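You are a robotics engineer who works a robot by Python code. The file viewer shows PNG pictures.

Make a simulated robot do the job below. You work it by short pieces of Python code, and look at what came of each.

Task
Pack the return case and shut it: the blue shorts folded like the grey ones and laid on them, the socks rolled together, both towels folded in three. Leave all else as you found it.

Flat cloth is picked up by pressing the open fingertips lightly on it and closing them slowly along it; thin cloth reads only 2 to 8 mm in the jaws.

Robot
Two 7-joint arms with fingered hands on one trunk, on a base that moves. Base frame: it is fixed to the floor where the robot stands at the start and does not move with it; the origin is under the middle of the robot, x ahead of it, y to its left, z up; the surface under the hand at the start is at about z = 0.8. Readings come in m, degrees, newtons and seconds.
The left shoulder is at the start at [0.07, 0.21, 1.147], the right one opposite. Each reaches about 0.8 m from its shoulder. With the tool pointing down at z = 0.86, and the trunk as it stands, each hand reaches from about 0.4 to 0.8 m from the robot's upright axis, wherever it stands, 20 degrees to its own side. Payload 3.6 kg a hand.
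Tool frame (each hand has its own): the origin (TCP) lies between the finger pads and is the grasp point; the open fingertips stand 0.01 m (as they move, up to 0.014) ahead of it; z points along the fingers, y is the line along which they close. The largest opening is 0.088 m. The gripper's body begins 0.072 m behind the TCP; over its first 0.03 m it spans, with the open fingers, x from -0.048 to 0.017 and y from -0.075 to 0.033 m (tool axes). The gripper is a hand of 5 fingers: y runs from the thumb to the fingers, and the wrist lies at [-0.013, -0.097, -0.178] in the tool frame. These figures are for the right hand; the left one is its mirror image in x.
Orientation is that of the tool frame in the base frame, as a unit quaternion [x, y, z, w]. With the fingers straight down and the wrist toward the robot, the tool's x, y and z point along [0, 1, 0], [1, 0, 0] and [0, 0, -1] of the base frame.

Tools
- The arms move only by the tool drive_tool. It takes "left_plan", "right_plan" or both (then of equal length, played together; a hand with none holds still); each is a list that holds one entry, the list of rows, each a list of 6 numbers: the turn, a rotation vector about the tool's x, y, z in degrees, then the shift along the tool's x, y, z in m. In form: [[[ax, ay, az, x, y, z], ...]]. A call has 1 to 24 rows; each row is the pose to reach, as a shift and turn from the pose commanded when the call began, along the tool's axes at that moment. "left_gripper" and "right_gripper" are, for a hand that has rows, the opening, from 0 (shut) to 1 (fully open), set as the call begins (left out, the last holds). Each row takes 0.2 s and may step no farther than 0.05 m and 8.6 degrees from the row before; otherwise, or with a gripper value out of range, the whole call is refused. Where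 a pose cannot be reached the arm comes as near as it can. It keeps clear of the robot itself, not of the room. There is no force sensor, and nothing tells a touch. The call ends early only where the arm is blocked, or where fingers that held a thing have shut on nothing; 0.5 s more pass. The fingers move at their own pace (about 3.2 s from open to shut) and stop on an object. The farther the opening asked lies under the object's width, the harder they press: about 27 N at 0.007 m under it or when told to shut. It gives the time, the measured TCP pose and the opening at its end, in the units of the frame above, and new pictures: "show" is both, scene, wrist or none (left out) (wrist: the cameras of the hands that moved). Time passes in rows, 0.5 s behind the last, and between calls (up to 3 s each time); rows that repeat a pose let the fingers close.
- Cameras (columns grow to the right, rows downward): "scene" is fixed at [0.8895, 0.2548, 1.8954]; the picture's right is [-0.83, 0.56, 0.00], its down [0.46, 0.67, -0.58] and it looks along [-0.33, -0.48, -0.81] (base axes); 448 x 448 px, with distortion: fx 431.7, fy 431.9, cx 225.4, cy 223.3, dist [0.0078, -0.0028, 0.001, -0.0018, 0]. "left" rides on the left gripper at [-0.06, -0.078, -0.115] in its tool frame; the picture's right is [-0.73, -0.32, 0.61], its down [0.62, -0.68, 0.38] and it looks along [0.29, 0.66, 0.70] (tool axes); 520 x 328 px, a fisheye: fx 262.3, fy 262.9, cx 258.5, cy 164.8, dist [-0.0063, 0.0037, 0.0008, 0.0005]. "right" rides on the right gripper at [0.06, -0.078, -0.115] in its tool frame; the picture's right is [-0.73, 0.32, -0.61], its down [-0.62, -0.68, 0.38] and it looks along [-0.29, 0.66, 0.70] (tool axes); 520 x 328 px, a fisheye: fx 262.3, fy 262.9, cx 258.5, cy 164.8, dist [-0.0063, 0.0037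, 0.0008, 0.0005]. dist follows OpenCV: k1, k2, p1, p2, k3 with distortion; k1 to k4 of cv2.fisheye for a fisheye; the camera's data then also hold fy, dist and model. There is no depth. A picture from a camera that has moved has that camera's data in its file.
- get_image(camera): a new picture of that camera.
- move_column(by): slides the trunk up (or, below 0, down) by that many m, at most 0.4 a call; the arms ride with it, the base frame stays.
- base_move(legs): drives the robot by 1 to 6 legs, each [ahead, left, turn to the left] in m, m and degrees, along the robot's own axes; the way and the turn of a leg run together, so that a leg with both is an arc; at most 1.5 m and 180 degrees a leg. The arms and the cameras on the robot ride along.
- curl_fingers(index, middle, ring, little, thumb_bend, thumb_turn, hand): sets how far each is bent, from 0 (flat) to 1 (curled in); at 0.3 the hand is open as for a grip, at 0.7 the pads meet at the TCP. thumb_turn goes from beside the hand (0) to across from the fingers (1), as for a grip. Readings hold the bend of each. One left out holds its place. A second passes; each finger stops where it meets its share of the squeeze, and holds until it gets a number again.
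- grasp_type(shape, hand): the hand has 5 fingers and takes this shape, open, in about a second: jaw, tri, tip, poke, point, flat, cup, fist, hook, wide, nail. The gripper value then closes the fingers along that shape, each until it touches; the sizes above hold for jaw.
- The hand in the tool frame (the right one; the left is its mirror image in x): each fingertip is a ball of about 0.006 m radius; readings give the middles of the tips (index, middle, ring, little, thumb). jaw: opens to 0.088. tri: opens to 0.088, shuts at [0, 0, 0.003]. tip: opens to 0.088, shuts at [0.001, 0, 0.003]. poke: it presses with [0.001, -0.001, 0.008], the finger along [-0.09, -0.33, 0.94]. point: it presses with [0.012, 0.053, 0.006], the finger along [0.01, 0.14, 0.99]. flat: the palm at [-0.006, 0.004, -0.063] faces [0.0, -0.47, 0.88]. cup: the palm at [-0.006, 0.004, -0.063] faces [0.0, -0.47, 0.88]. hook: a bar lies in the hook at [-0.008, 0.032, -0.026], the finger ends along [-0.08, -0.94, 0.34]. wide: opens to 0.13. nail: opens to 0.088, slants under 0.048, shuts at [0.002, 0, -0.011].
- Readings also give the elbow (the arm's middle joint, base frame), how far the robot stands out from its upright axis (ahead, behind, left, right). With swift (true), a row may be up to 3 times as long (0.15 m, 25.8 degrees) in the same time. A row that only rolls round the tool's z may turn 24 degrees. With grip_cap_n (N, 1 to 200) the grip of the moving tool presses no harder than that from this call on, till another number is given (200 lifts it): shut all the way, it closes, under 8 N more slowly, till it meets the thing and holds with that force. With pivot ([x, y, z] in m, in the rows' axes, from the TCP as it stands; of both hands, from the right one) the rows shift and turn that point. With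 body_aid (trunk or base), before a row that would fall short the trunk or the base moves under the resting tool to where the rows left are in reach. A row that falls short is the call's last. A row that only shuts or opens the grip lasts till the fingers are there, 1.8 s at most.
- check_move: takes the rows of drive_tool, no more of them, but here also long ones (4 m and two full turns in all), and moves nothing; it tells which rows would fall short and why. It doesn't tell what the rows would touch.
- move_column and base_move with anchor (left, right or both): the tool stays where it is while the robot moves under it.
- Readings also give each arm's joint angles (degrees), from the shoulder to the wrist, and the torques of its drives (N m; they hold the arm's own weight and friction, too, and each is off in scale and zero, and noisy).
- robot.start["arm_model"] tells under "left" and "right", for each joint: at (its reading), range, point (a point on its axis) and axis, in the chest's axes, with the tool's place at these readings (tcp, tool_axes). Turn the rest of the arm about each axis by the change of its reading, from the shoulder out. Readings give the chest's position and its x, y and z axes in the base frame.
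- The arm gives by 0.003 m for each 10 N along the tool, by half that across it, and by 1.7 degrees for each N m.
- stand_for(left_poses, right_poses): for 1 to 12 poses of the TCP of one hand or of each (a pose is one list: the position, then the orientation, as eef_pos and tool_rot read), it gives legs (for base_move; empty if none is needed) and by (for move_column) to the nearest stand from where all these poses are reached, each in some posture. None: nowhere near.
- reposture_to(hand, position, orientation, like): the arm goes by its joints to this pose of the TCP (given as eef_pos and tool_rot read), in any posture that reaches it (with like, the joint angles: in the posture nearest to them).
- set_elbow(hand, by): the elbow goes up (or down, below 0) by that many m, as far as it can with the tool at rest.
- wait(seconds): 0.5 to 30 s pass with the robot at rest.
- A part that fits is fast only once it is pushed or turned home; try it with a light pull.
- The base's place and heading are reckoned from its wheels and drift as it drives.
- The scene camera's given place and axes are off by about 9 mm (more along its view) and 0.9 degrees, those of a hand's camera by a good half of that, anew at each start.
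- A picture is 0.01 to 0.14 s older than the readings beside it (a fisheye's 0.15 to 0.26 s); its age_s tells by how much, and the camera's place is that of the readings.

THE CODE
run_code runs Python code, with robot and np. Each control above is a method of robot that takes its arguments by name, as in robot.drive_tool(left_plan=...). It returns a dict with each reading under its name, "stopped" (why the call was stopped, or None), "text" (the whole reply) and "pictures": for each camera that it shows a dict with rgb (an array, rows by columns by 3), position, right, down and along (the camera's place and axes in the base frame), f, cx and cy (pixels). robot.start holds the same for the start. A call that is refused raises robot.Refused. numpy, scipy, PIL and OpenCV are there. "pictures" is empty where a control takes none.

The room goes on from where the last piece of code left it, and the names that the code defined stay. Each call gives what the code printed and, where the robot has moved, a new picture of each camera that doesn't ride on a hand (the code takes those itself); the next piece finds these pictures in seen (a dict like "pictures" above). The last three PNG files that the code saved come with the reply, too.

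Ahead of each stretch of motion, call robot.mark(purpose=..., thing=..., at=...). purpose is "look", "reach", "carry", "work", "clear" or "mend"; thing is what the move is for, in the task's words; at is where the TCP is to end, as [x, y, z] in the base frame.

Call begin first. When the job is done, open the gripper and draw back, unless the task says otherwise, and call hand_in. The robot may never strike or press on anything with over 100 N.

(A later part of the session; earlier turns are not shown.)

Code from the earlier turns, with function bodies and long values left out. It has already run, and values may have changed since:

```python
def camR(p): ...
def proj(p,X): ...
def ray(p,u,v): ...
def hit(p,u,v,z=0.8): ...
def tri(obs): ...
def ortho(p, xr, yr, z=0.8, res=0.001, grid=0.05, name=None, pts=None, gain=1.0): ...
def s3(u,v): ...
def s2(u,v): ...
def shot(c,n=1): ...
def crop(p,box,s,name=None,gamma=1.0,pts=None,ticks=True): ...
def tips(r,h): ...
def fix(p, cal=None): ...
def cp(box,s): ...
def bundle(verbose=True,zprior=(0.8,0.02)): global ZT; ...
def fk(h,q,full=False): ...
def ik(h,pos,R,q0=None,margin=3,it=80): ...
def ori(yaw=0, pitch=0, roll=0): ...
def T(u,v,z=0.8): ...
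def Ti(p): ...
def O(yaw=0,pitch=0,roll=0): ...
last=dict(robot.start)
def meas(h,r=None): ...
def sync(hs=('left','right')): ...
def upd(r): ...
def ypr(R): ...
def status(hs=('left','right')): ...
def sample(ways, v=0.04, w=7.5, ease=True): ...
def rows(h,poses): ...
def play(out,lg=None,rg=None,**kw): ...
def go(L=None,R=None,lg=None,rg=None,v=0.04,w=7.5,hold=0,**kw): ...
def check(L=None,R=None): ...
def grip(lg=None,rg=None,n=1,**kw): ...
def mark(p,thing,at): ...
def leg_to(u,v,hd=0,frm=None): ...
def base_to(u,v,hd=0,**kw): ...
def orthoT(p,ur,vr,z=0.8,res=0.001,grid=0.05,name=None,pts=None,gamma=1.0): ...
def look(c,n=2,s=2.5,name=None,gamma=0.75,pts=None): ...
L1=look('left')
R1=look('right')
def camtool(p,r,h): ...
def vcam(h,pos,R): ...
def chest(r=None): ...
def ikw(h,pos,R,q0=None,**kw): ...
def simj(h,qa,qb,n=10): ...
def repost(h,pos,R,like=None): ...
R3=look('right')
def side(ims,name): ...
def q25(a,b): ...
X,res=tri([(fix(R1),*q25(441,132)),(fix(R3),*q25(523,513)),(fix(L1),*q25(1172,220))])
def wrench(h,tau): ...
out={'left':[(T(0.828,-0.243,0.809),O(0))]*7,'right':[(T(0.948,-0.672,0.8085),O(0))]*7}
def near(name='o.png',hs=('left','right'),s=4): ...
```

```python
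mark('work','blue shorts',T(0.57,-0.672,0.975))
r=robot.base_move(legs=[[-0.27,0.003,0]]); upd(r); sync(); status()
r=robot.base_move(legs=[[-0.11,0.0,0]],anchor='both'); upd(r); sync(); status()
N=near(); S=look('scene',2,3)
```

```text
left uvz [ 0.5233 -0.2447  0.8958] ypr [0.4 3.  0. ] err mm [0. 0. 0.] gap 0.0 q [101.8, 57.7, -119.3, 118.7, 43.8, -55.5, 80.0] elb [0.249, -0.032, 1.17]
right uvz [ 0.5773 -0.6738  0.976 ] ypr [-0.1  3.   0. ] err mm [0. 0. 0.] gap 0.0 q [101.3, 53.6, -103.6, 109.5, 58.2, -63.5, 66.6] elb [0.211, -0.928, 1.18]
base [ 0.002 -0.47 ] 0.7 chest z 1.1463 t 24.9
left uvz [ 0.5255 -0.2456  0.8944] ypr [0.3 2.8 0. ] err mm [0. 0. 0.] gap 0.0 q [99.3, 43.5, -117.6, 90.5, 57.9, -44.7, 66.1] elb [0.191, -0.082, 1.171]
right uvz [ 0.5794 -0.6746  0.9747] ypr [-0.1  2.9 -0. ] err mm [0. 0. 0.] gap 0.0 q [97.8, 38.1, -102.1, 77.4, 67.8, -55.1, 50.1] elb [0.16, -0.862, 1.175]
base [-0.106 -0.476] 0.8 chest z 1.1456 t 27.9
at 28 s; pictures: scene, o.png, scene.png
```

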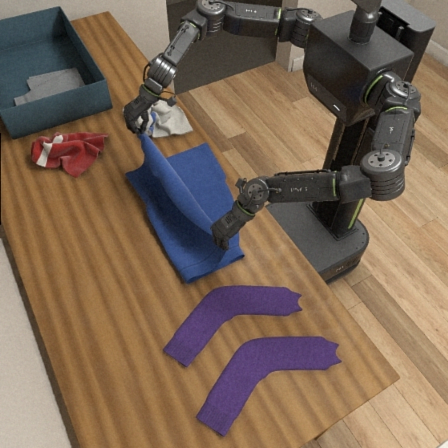

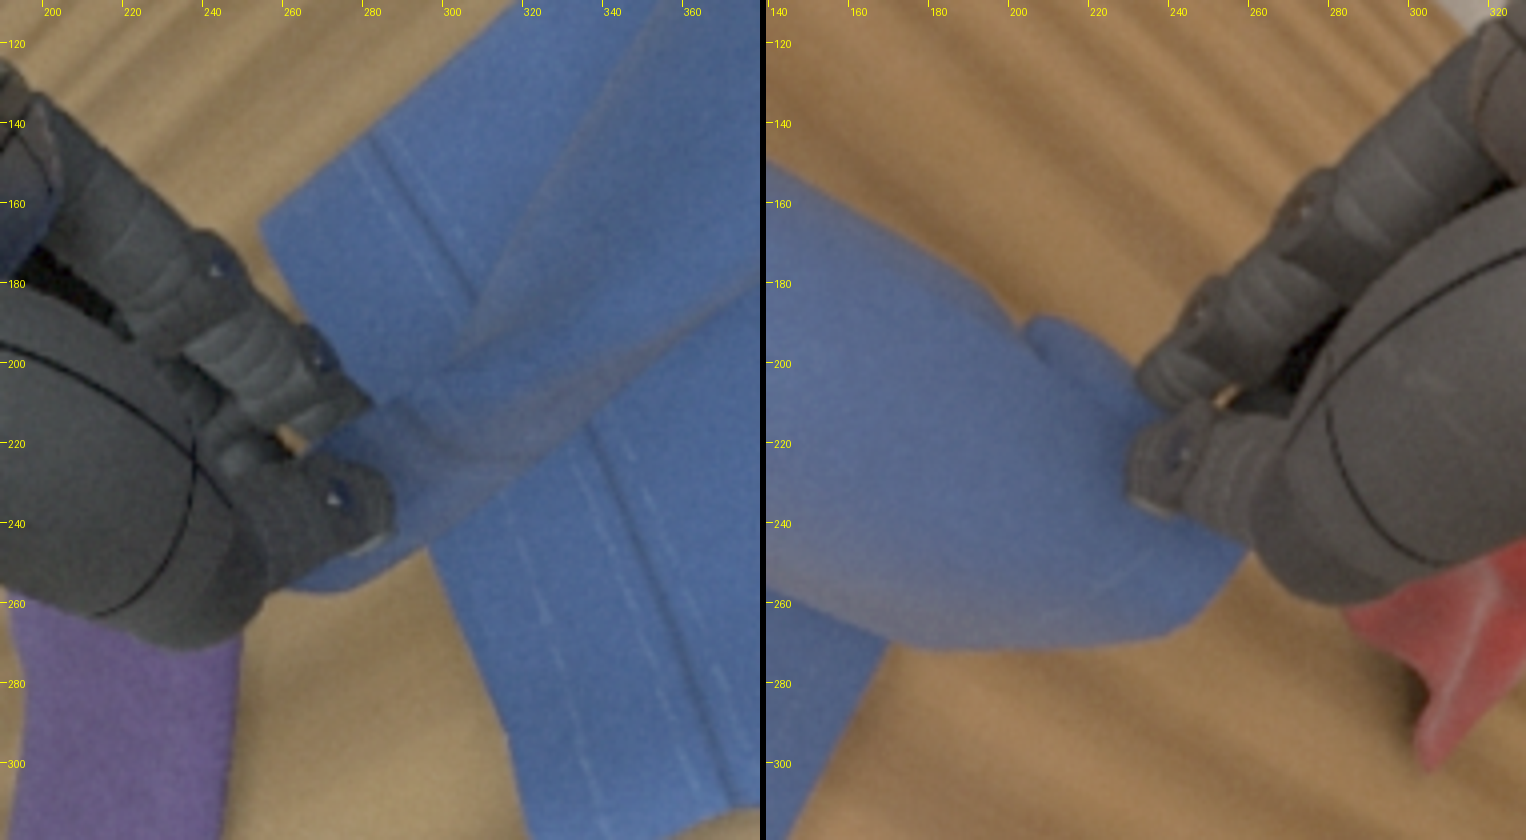

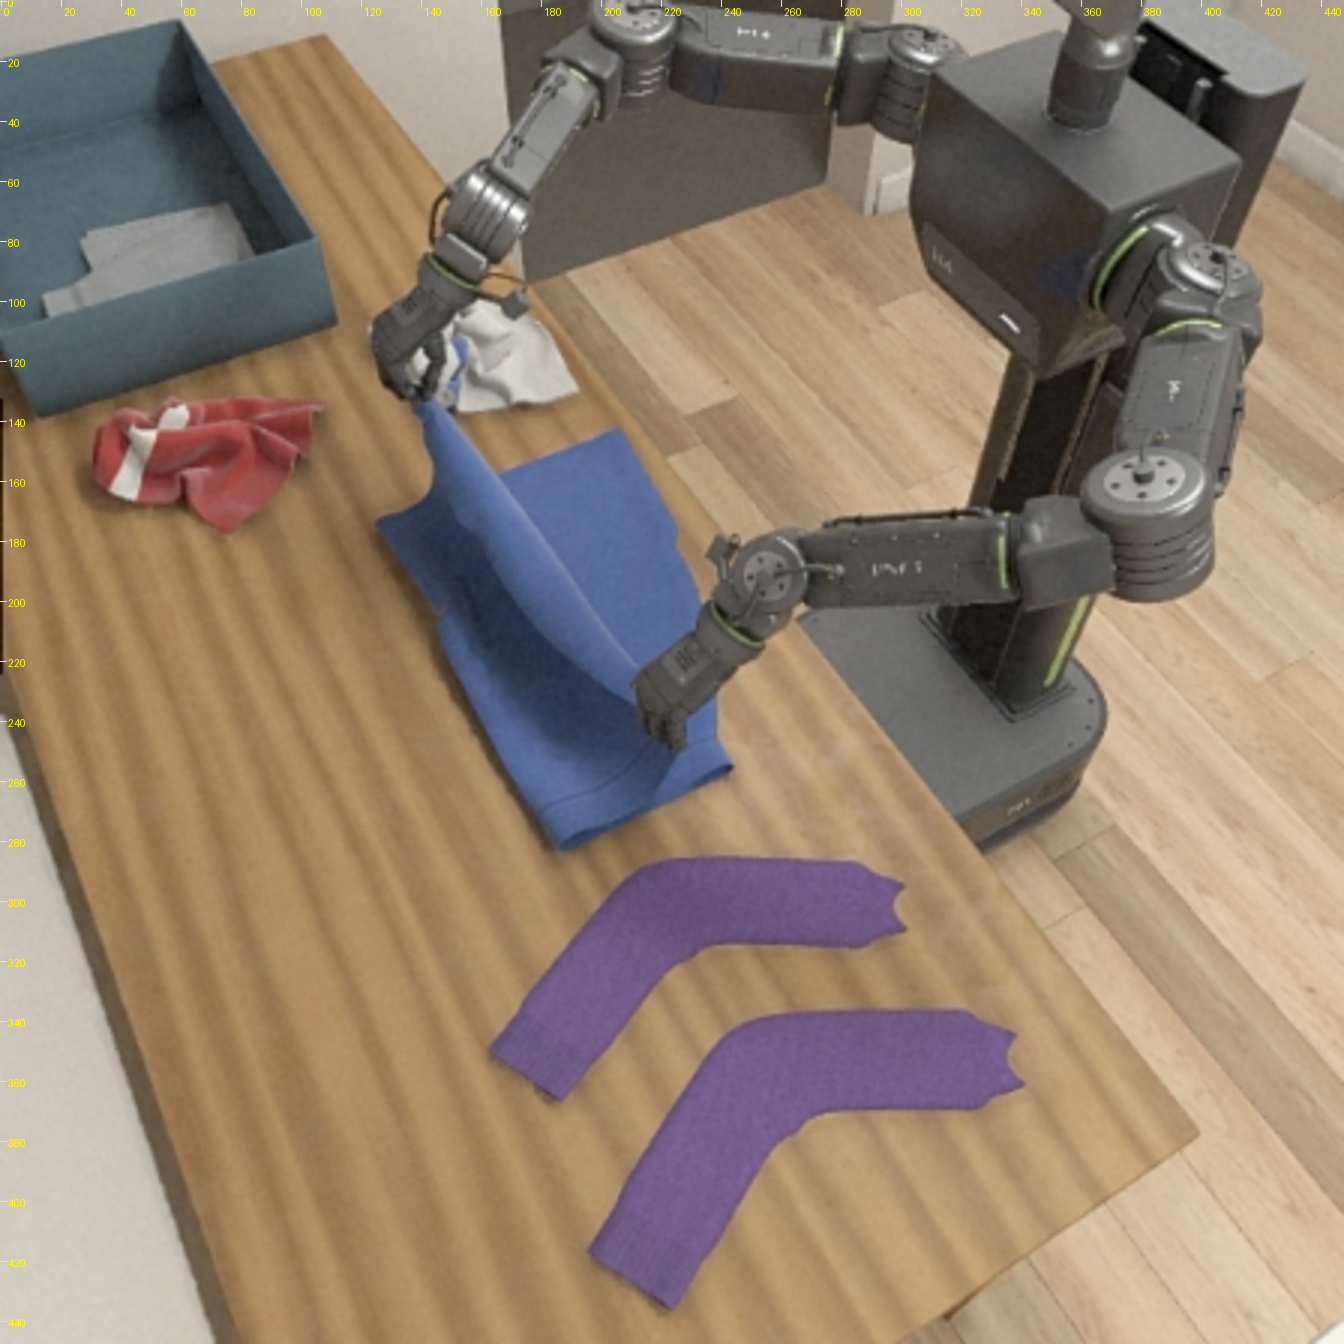

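```python
side([orthoT(fix(S),(0.28,0.75),(-0.78,-0.15),z=0.806,res=0.0008),orthoT(fix(N['left']),(0.35,0.75),(-0.5,-0.1),z=0.806,res=0.0008,gamma=0.7)],'o.png')
look('left');look('right')
```

```text
at 28 s; pictures: o.png, left.png, right.png
```

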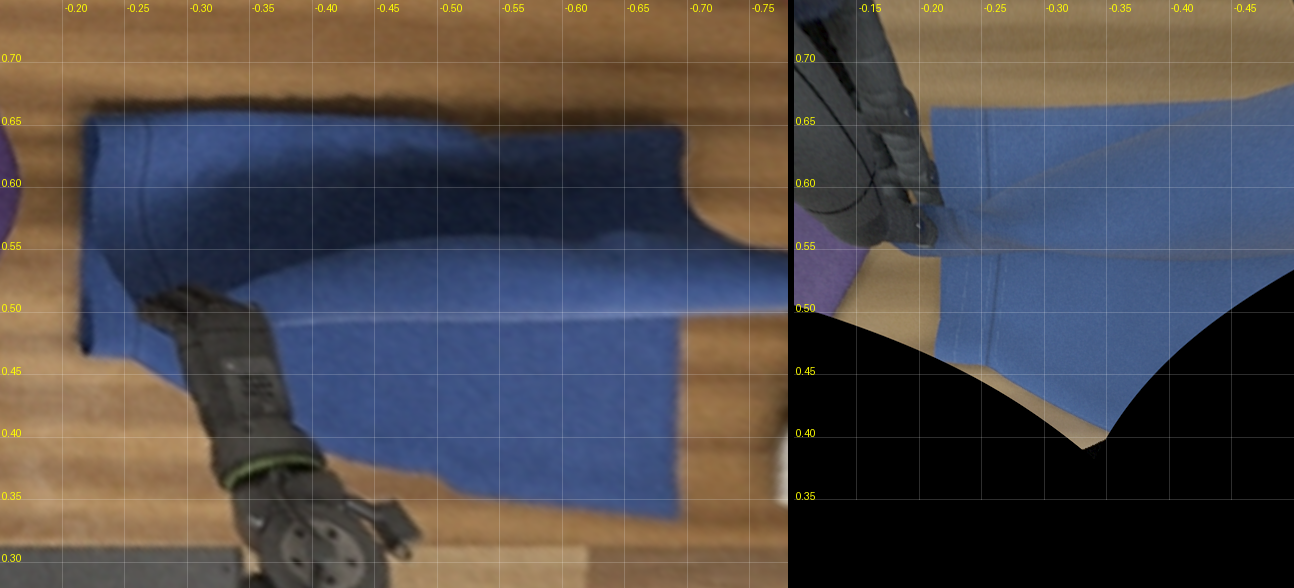

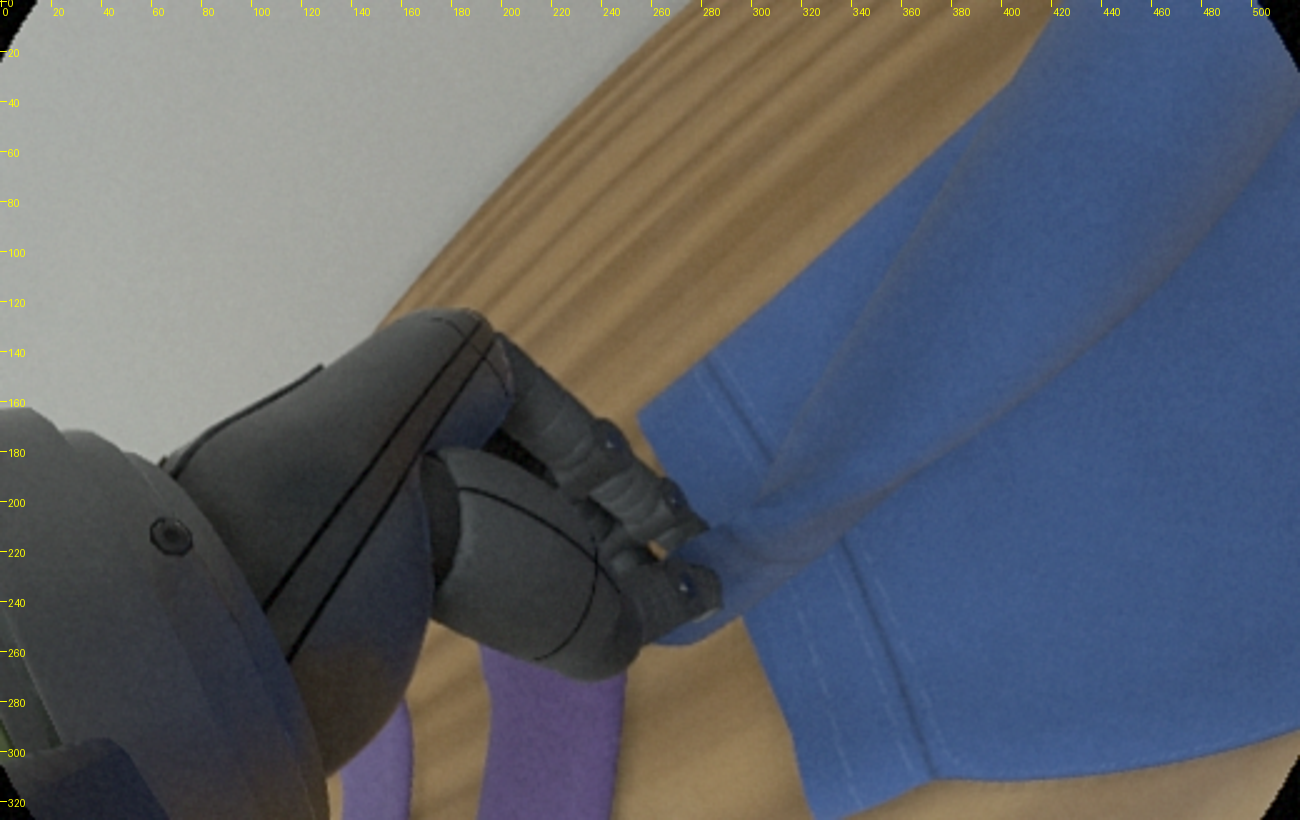

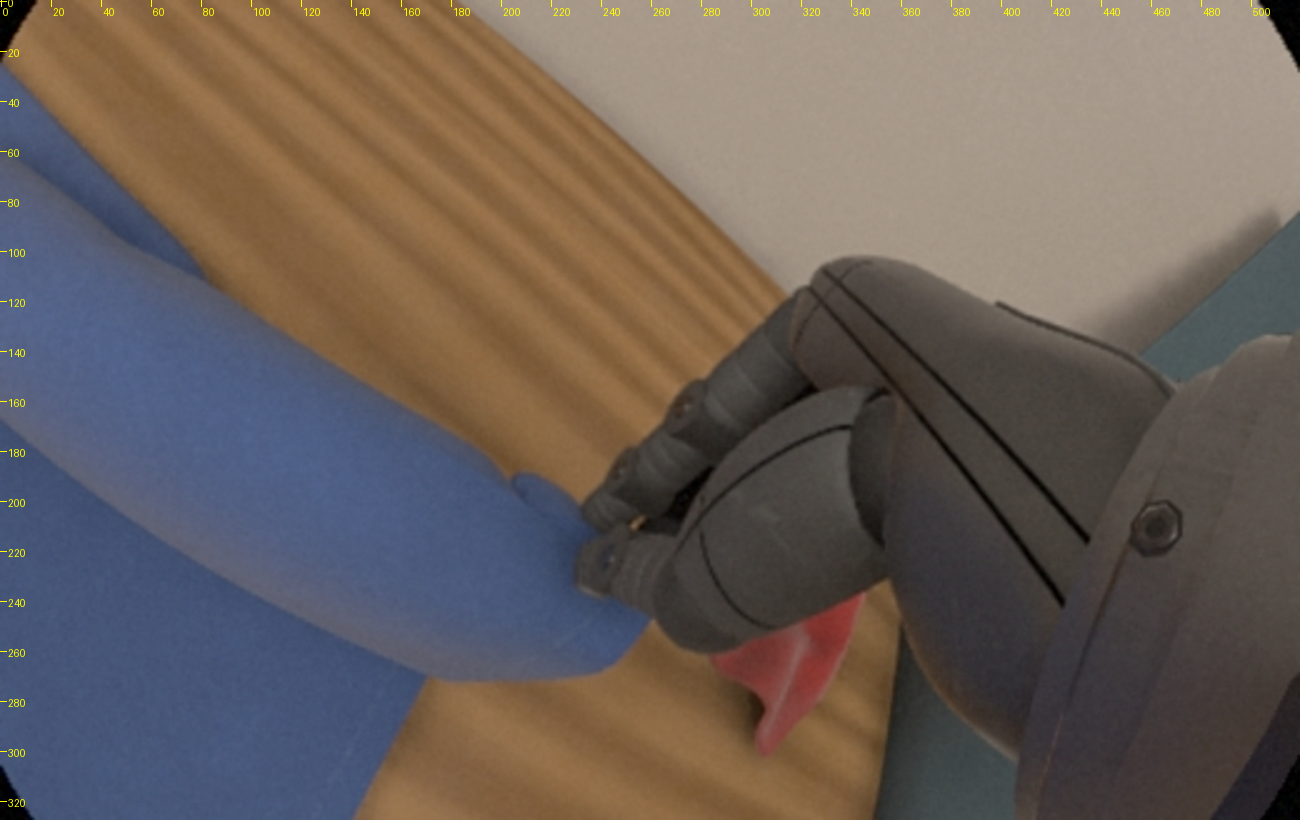

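```python
Lw=[(T(0.49,-0.242,0.875),O(0,18)),(T(0.467,-0.240,0.832),O(0,30))]
Rw=[(T(0.43,-0.672,0.935),O(0,18)),(T(0.342,-0.669,0.832),O(0,30))]
check(L=Lw,R=Rw)
mark('work','blue shorts',Rw[-1][0])
go(L=Lw,R=Rw,v=0.035); status()
S=look('scene',2,3);look('left');look('right')
```

```text
every row is in reach
left fingertips at the last pose, as now bent (base frame): [[0.448, -0.28, 0.83], [0.446, -0.266, 0.828], [0.447, -0.252, 0.83], [0.444, -0.24, 0.841], [0.437, -0.275, 0.824]]
right fingertips at the last pose, as now bent (base frame): [[0.292, -0.688, 0.83], [0.291, -0.702, 0.829], [0.286, -0.716, 0.831], [0.282, -0.727, 0.841], [0.281, -0.691, 0.825]]
left uvz [ 0.4667 -0.2403  0.8325] ypr [ 0.1 29.9  0. ] err mm [-0.3 -0.3  0.5] gap 0.0 q [76.2, 55.5, -112.7, 109.8, -12.1, -54.4, 109.5] elb [0.143, -0.034, 1.088]
right uvz [ 0.3408 -0.6681  0.8322] ypr [-0.2 30.  -0.1] err mm [-1.2  0.9  0.2] gap 0.0 q [67.4, 61.4, -116.2, 134.1, -22.9, -77.3, 109.2] elb [0.049, -0.945, 1.068]
base [-0.106 -0.476] 0.8 chest z 1.1452 t 30.5
at 31 s; pictures: scene, scene.png, left.png, right.png
```

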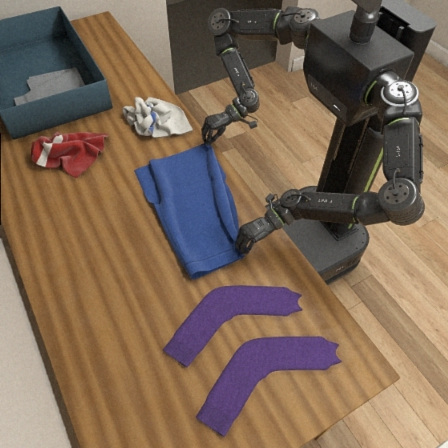

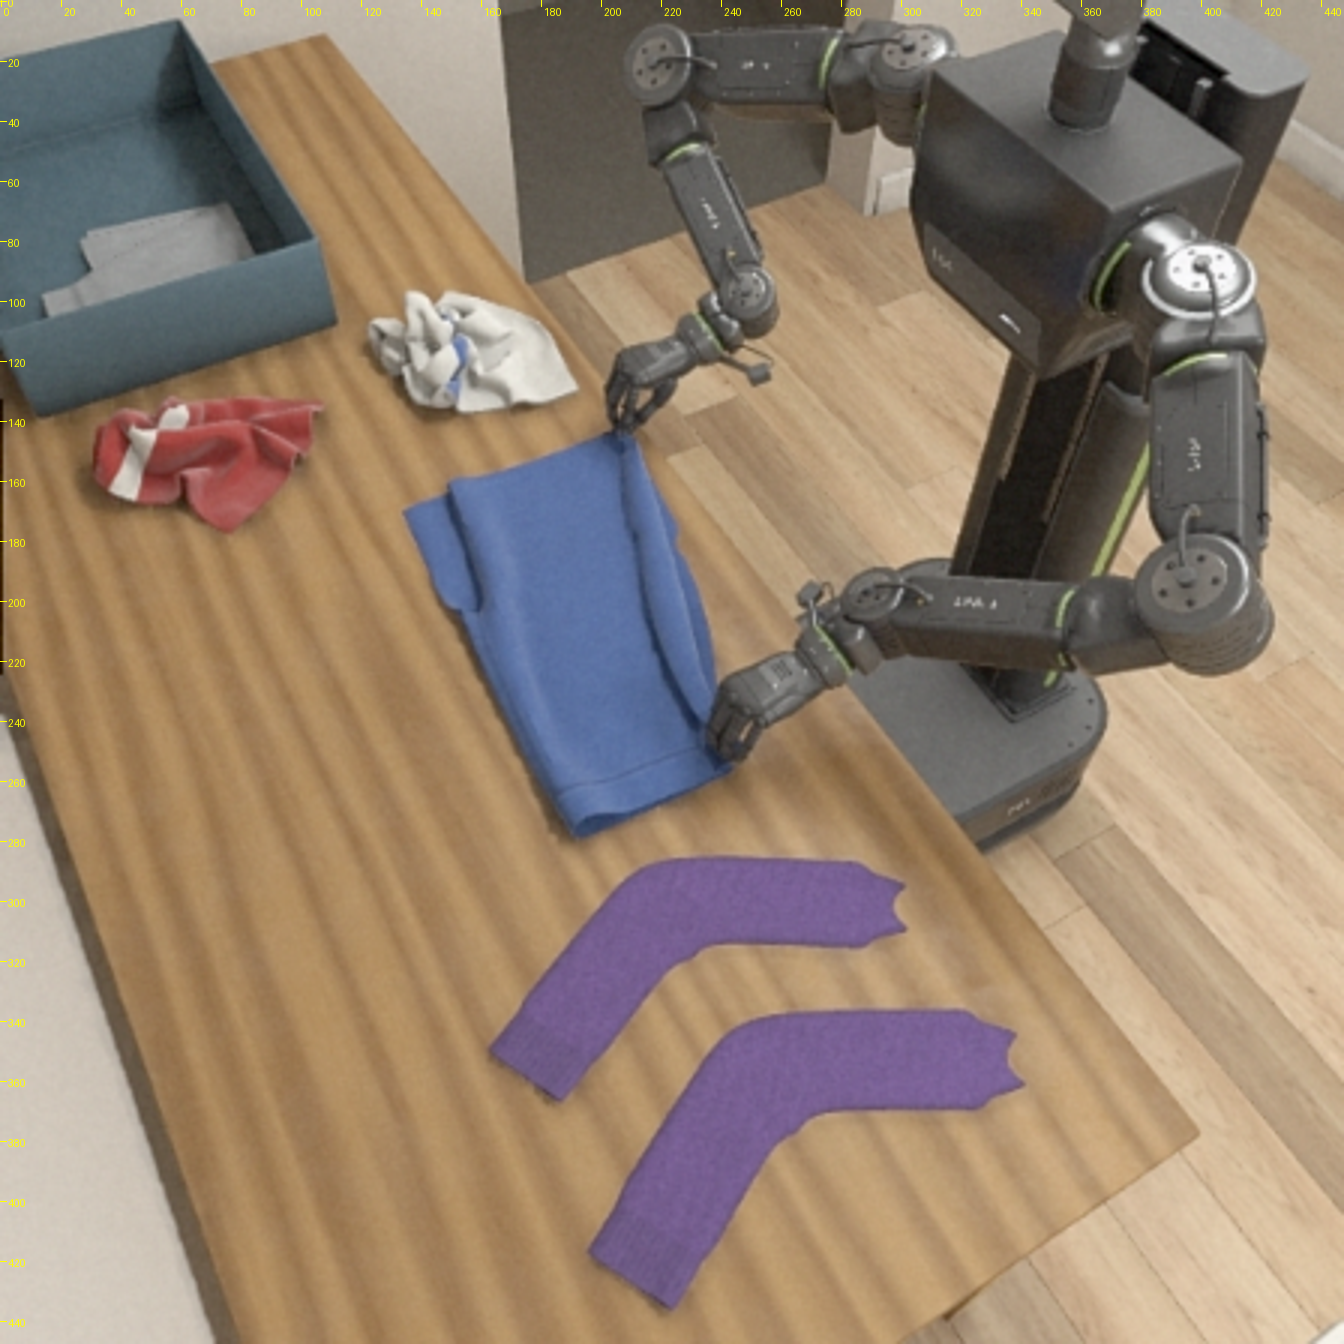

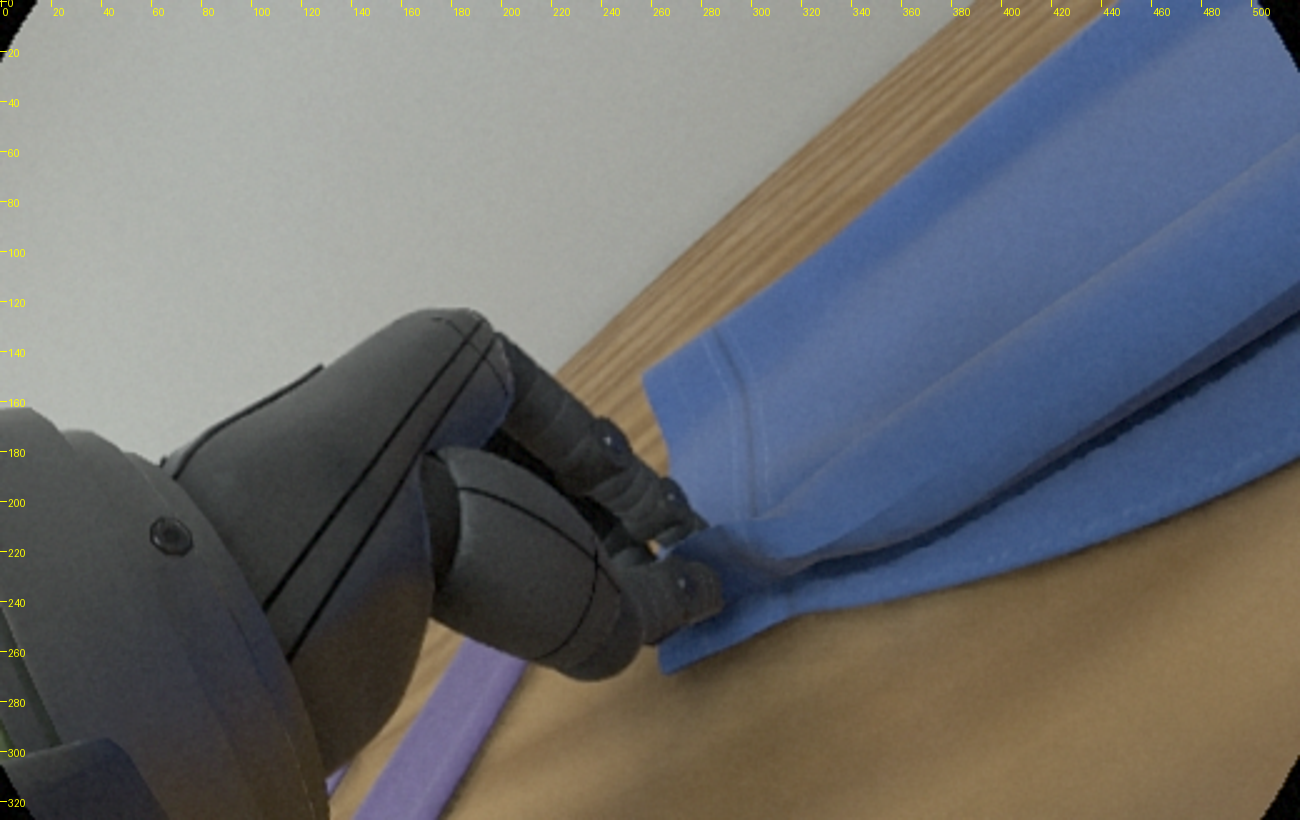

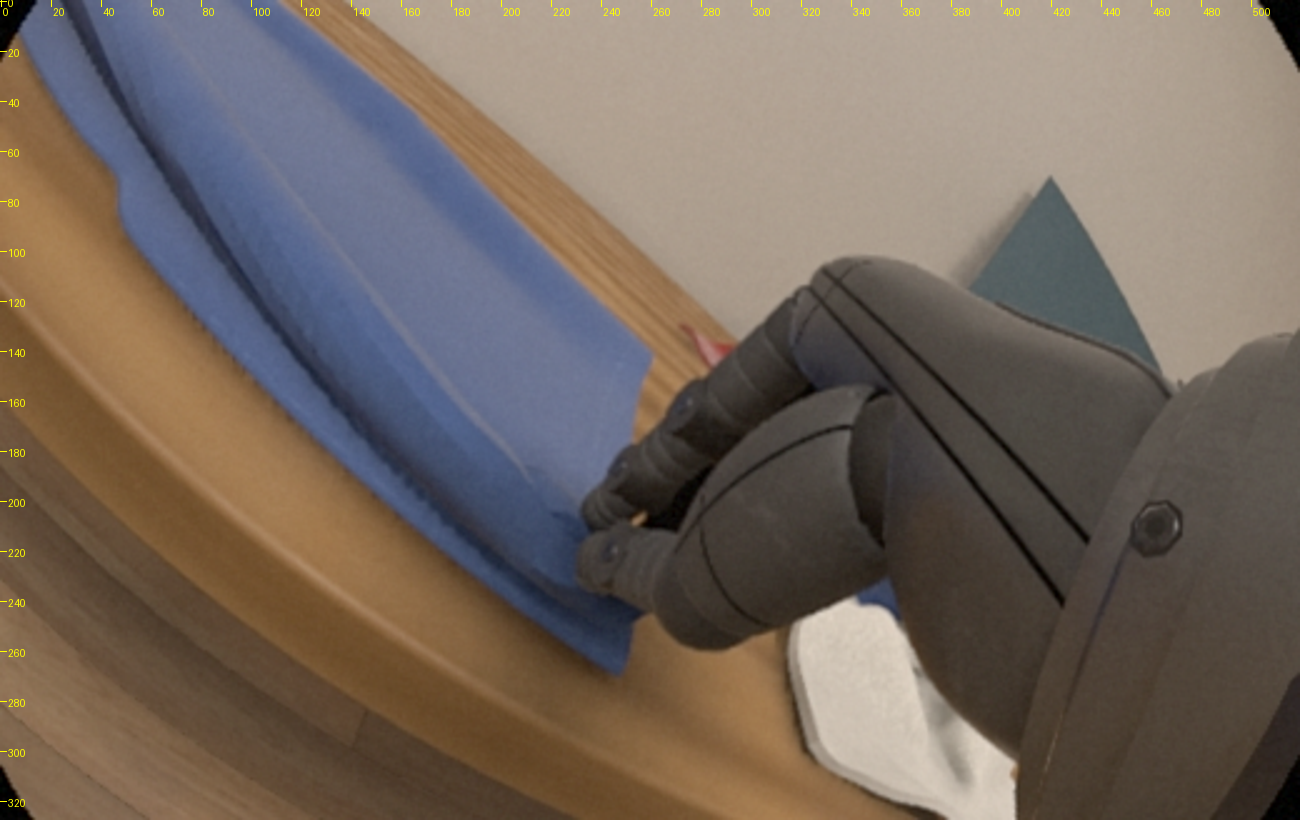

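```python
S=shot('scene',6)
orthoT(fix(S),(0.28,0.72),(-0.78,-0.15),z=0.812,res=0.0005,name='o.png',gamma=0.8)
crop(S,(120,120,260,290),7,'a.png',gamma=0.8)
```

```text
at 31 s; pictures: o.png, a.png
```

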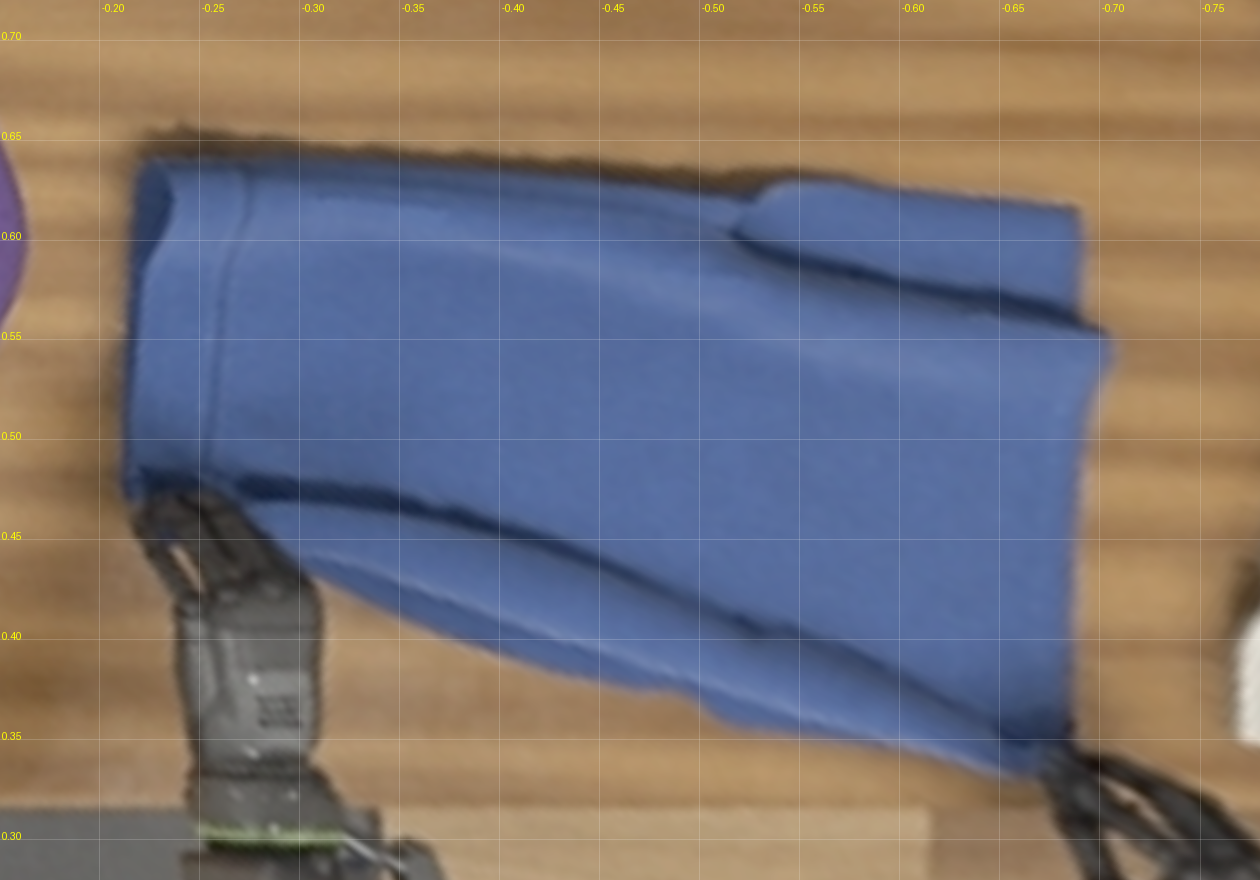

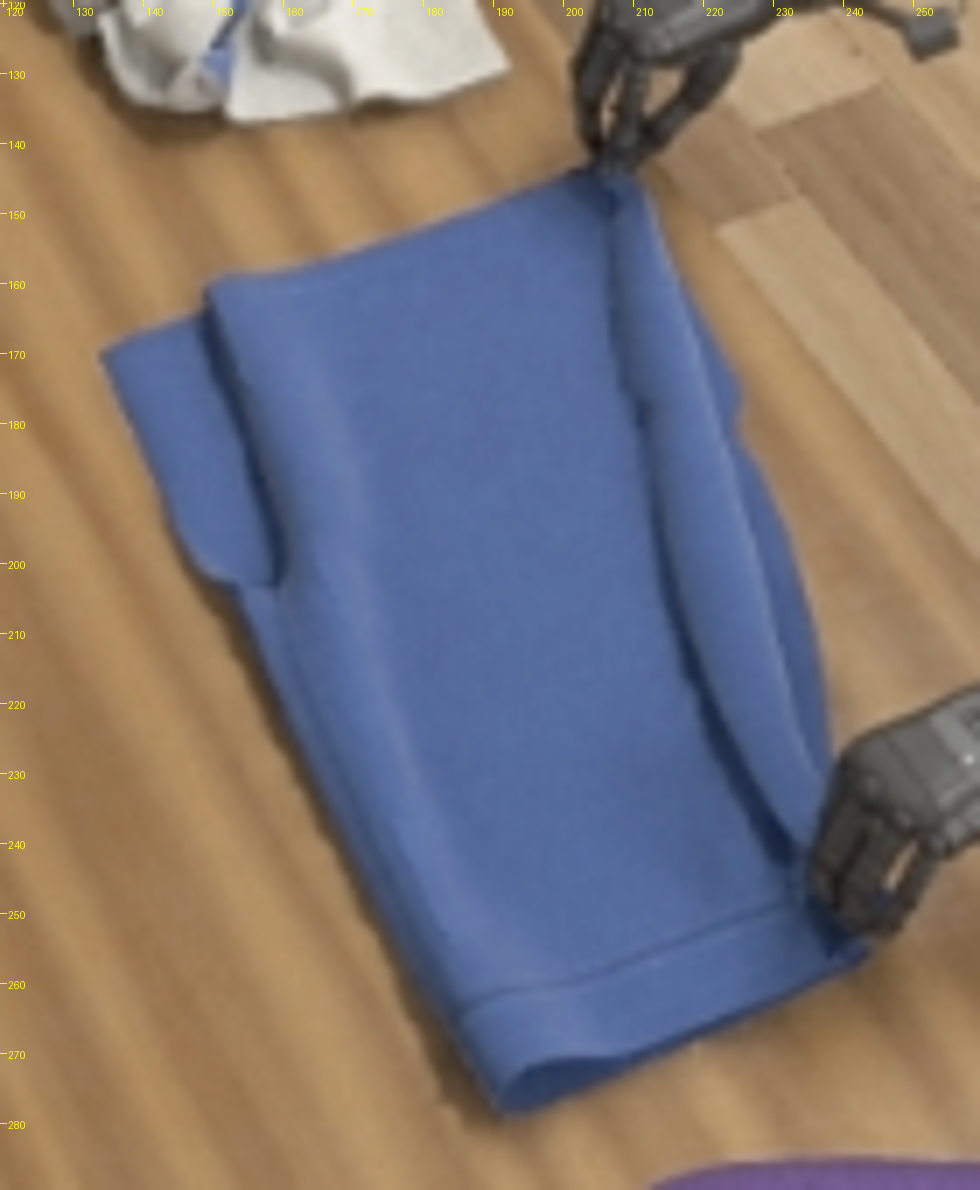

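```python
Lw=[(T(0.525,-0.241,0.915),O(0,30)),(T(0.615,-0.242,0.985),O(0,30))]
Rw=[(T(0.46,-0.668,0.99),O(0,30)),(T(0.62,-0.668,1.10),O(0,30))]
check(L=Lw,R=Rw)
mark('mend','blue shorts',Rw[-1][0])
go(L=Lw,R=Rw,v=0.04); status()
S=look('scene',2,3);look('left');look('right')
```

```text
every row is in reach
left fingertips at the last pose, as now bent (base frame): [[0.596, -0.293, 0.983], [0.593, -0.279, 0.981], [0.594, -0.265, 0.984], [0.591, -0.253, 0.994], [0.585, -0.289, 0.978]]
right fingertips at the last pose, as now bent (base frame): [[0.57, -0.709, 1.099], [0.568, -0.722, 1.096], [0.563, -0.736, 1.099], [0.559, -0.748, 1.109], [0.56, -0.712, 1.094]]
left uvz [ 0.615  -0.2416  0.9846] ypr [ 0.1 30.1 -0.1] err mm [-0.   0.4 -0.4] gap 0.0 q [97.7, 42.5, -111.6, 84.6, 24.3, -37.7, 86.7] elb [0.196, -0.088, 1.167]
right uvz [ 0.6201 -0.6682  1.0994] ypr [-0.2 29.9 -0.1] err mm [ 0.1 -0.2 -0.6] gap 0.0 q [102.6, 41.2, -97.8, 84.8, 41.7, -49.3, 66.5] elb [0.146, -0.875, 1.196]
base [-0.106 -0.476] 0.8 chest z 1.1449 t 34.1
at 36 s; pictures: scene, scene.png, left.png, right.png
```

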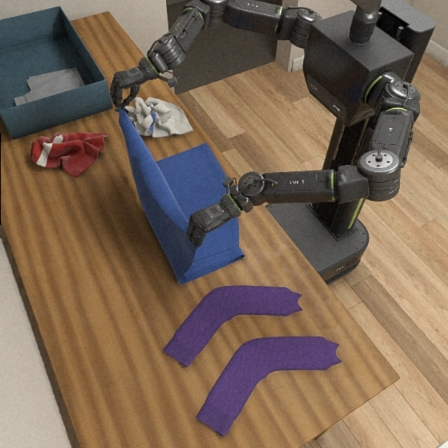

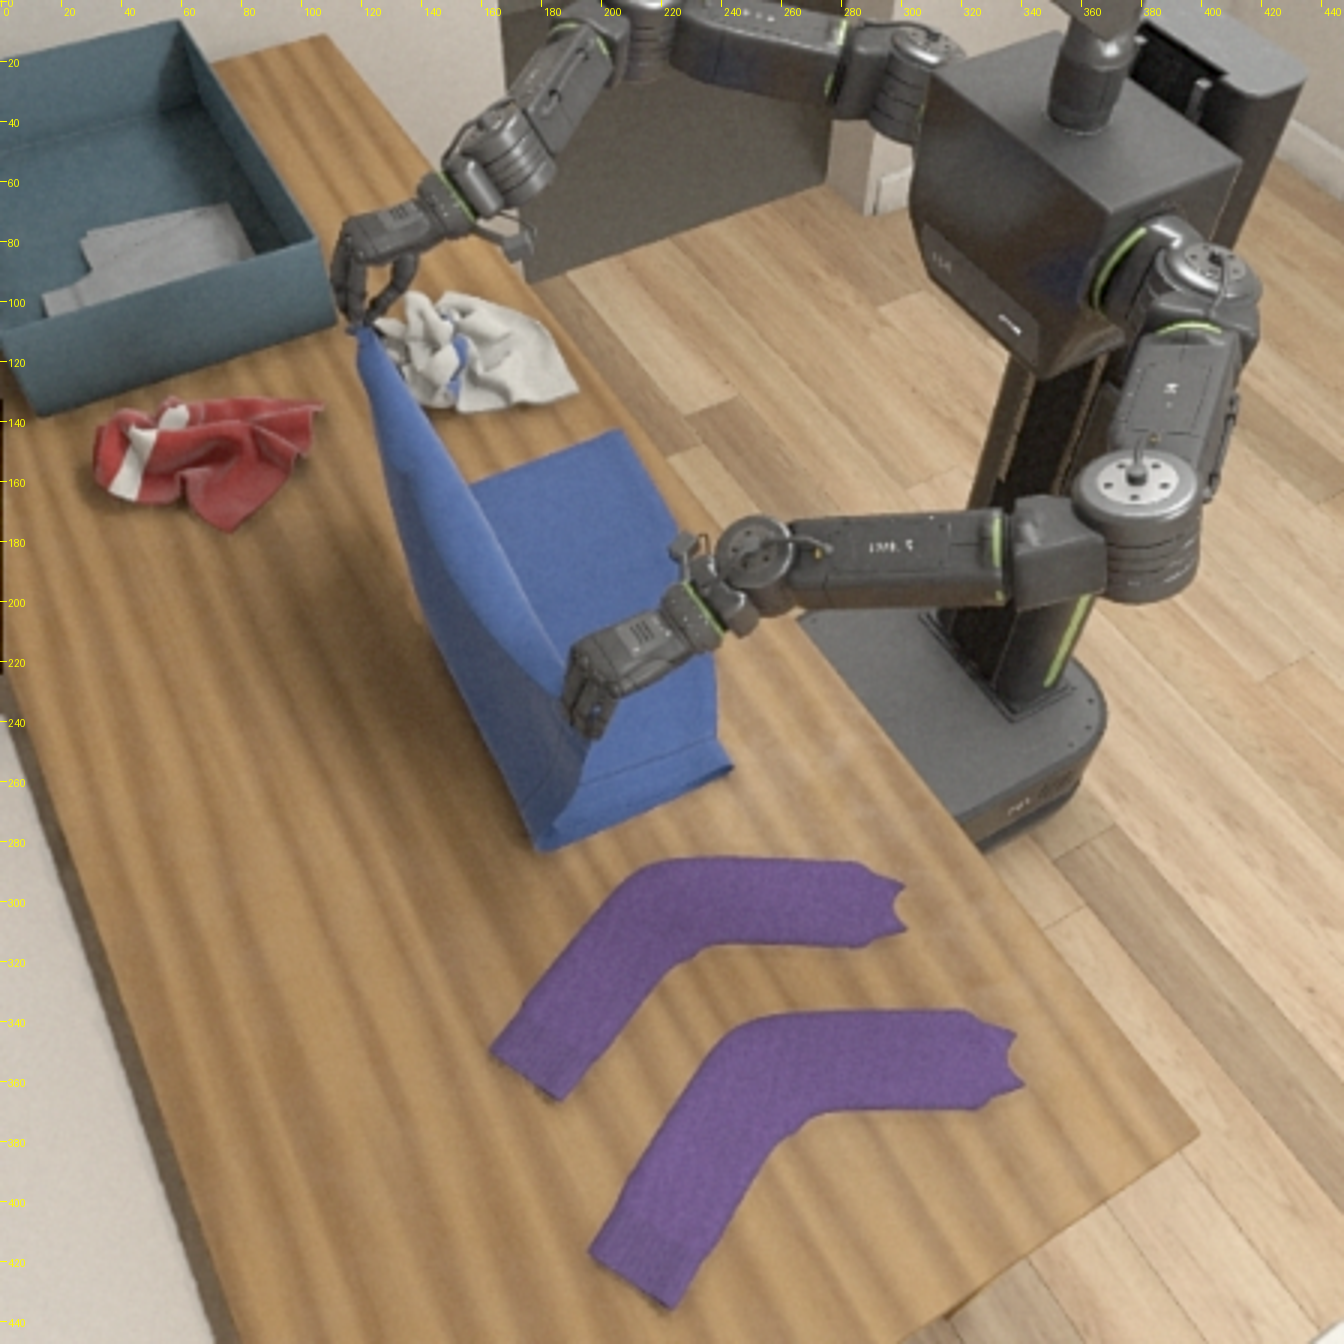

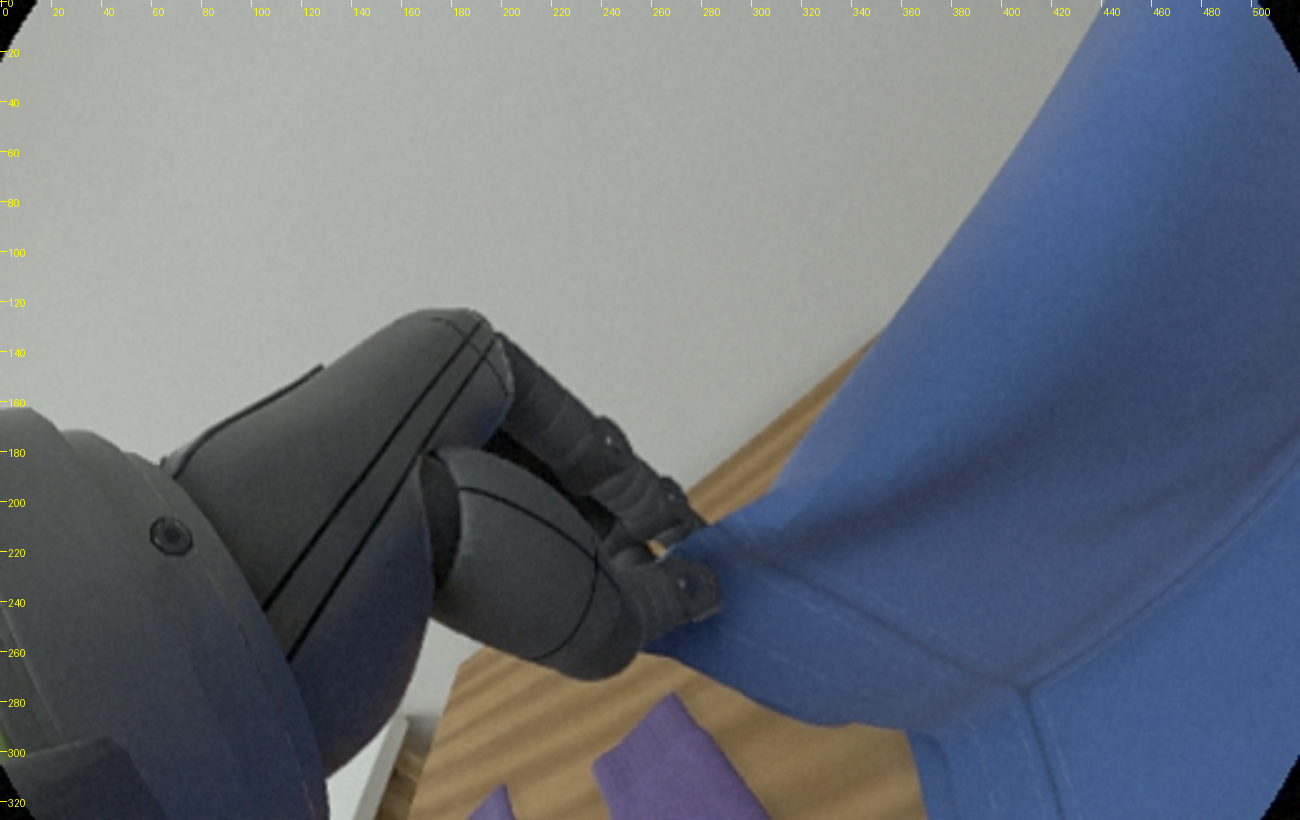

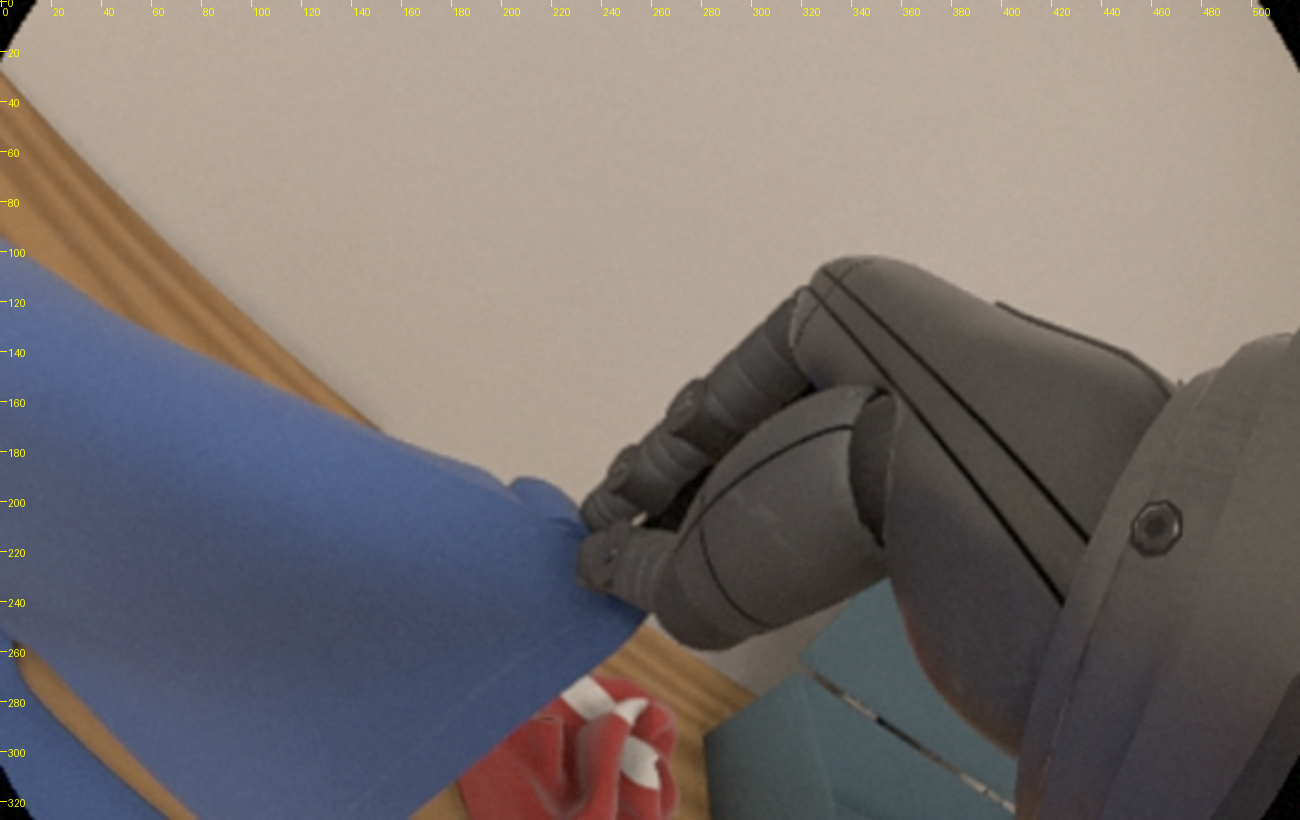

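```python
Lw=[(T(u,-0.241,z),O(0,p)) for u,z,p in ((0.585,0.965,30),(0.54,0.93,32),(0.497,0.885,34),(0.472,0.833,35))]
Rw=[(T(u,-0.668,z),O(0,p)) for u,z,p in ((0.57,1.07,30),(0.495,1.017,31),(0.41,0.932,31),(0.35,0.833,31))]
check(L=Lw,R=Rw)
mark('work','blue shorts',Rw[-1][0])
go(L=Lw,R=Rw,v=0.035); status()
S=shot('scene',4)
orthoT(fix(S),(0.28,0.72),(-0.78,-0.15),z=0.812,res=0.0005,name='o.png',gamma=0.8)
crop(S,(120,120,260,290),7,'a.png',gamma=0.8)
```

```text
every row is in reach
left fingertips at the last pose, as now bent (base frame): [[0.454, -0.283, 0.831], [0.451, -0.267, 0.829], [0.452, -0.253, 0.831], [0.448, -0.241, 0.841], [0.444, -0.277, 0.825]]
right fingertips at the last pose, as now bent (base frame): [[0.301, -0.688, 0.832], [0.299, -0.702, 0.829], [0.294, -0.715, 0.832], [0.29, -0.727, 0.842], [0.291, -0.691, 0.827]]
left uvz [ 0.4718 -0.2408  0.8337] ypr [ 0.2 34.8 -0.2] err mm [-0.2  0.2  0.7] gap 0.0 q [73.5, 54.9, -112.1, 108.5, -20.0, -56.4, 114.3] elb [0.142, -0.036, 1.079]
right uvz [ 0.3493 -0.6679  0.8324] ypr [-0.3 30.9  0.1] err mm [-0.7  0.1 -0.6] gap 0.0 q [66.4, 60.9, -114.7, 132.5, -23.5, -76.5, 109.4] elb [0.05, -0.944, 1.066]
base [-0.106 -0.476] 0.8 chest z 1.1461 t 40.0
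at 40 s; pictures: scene, o.png, a.png
```

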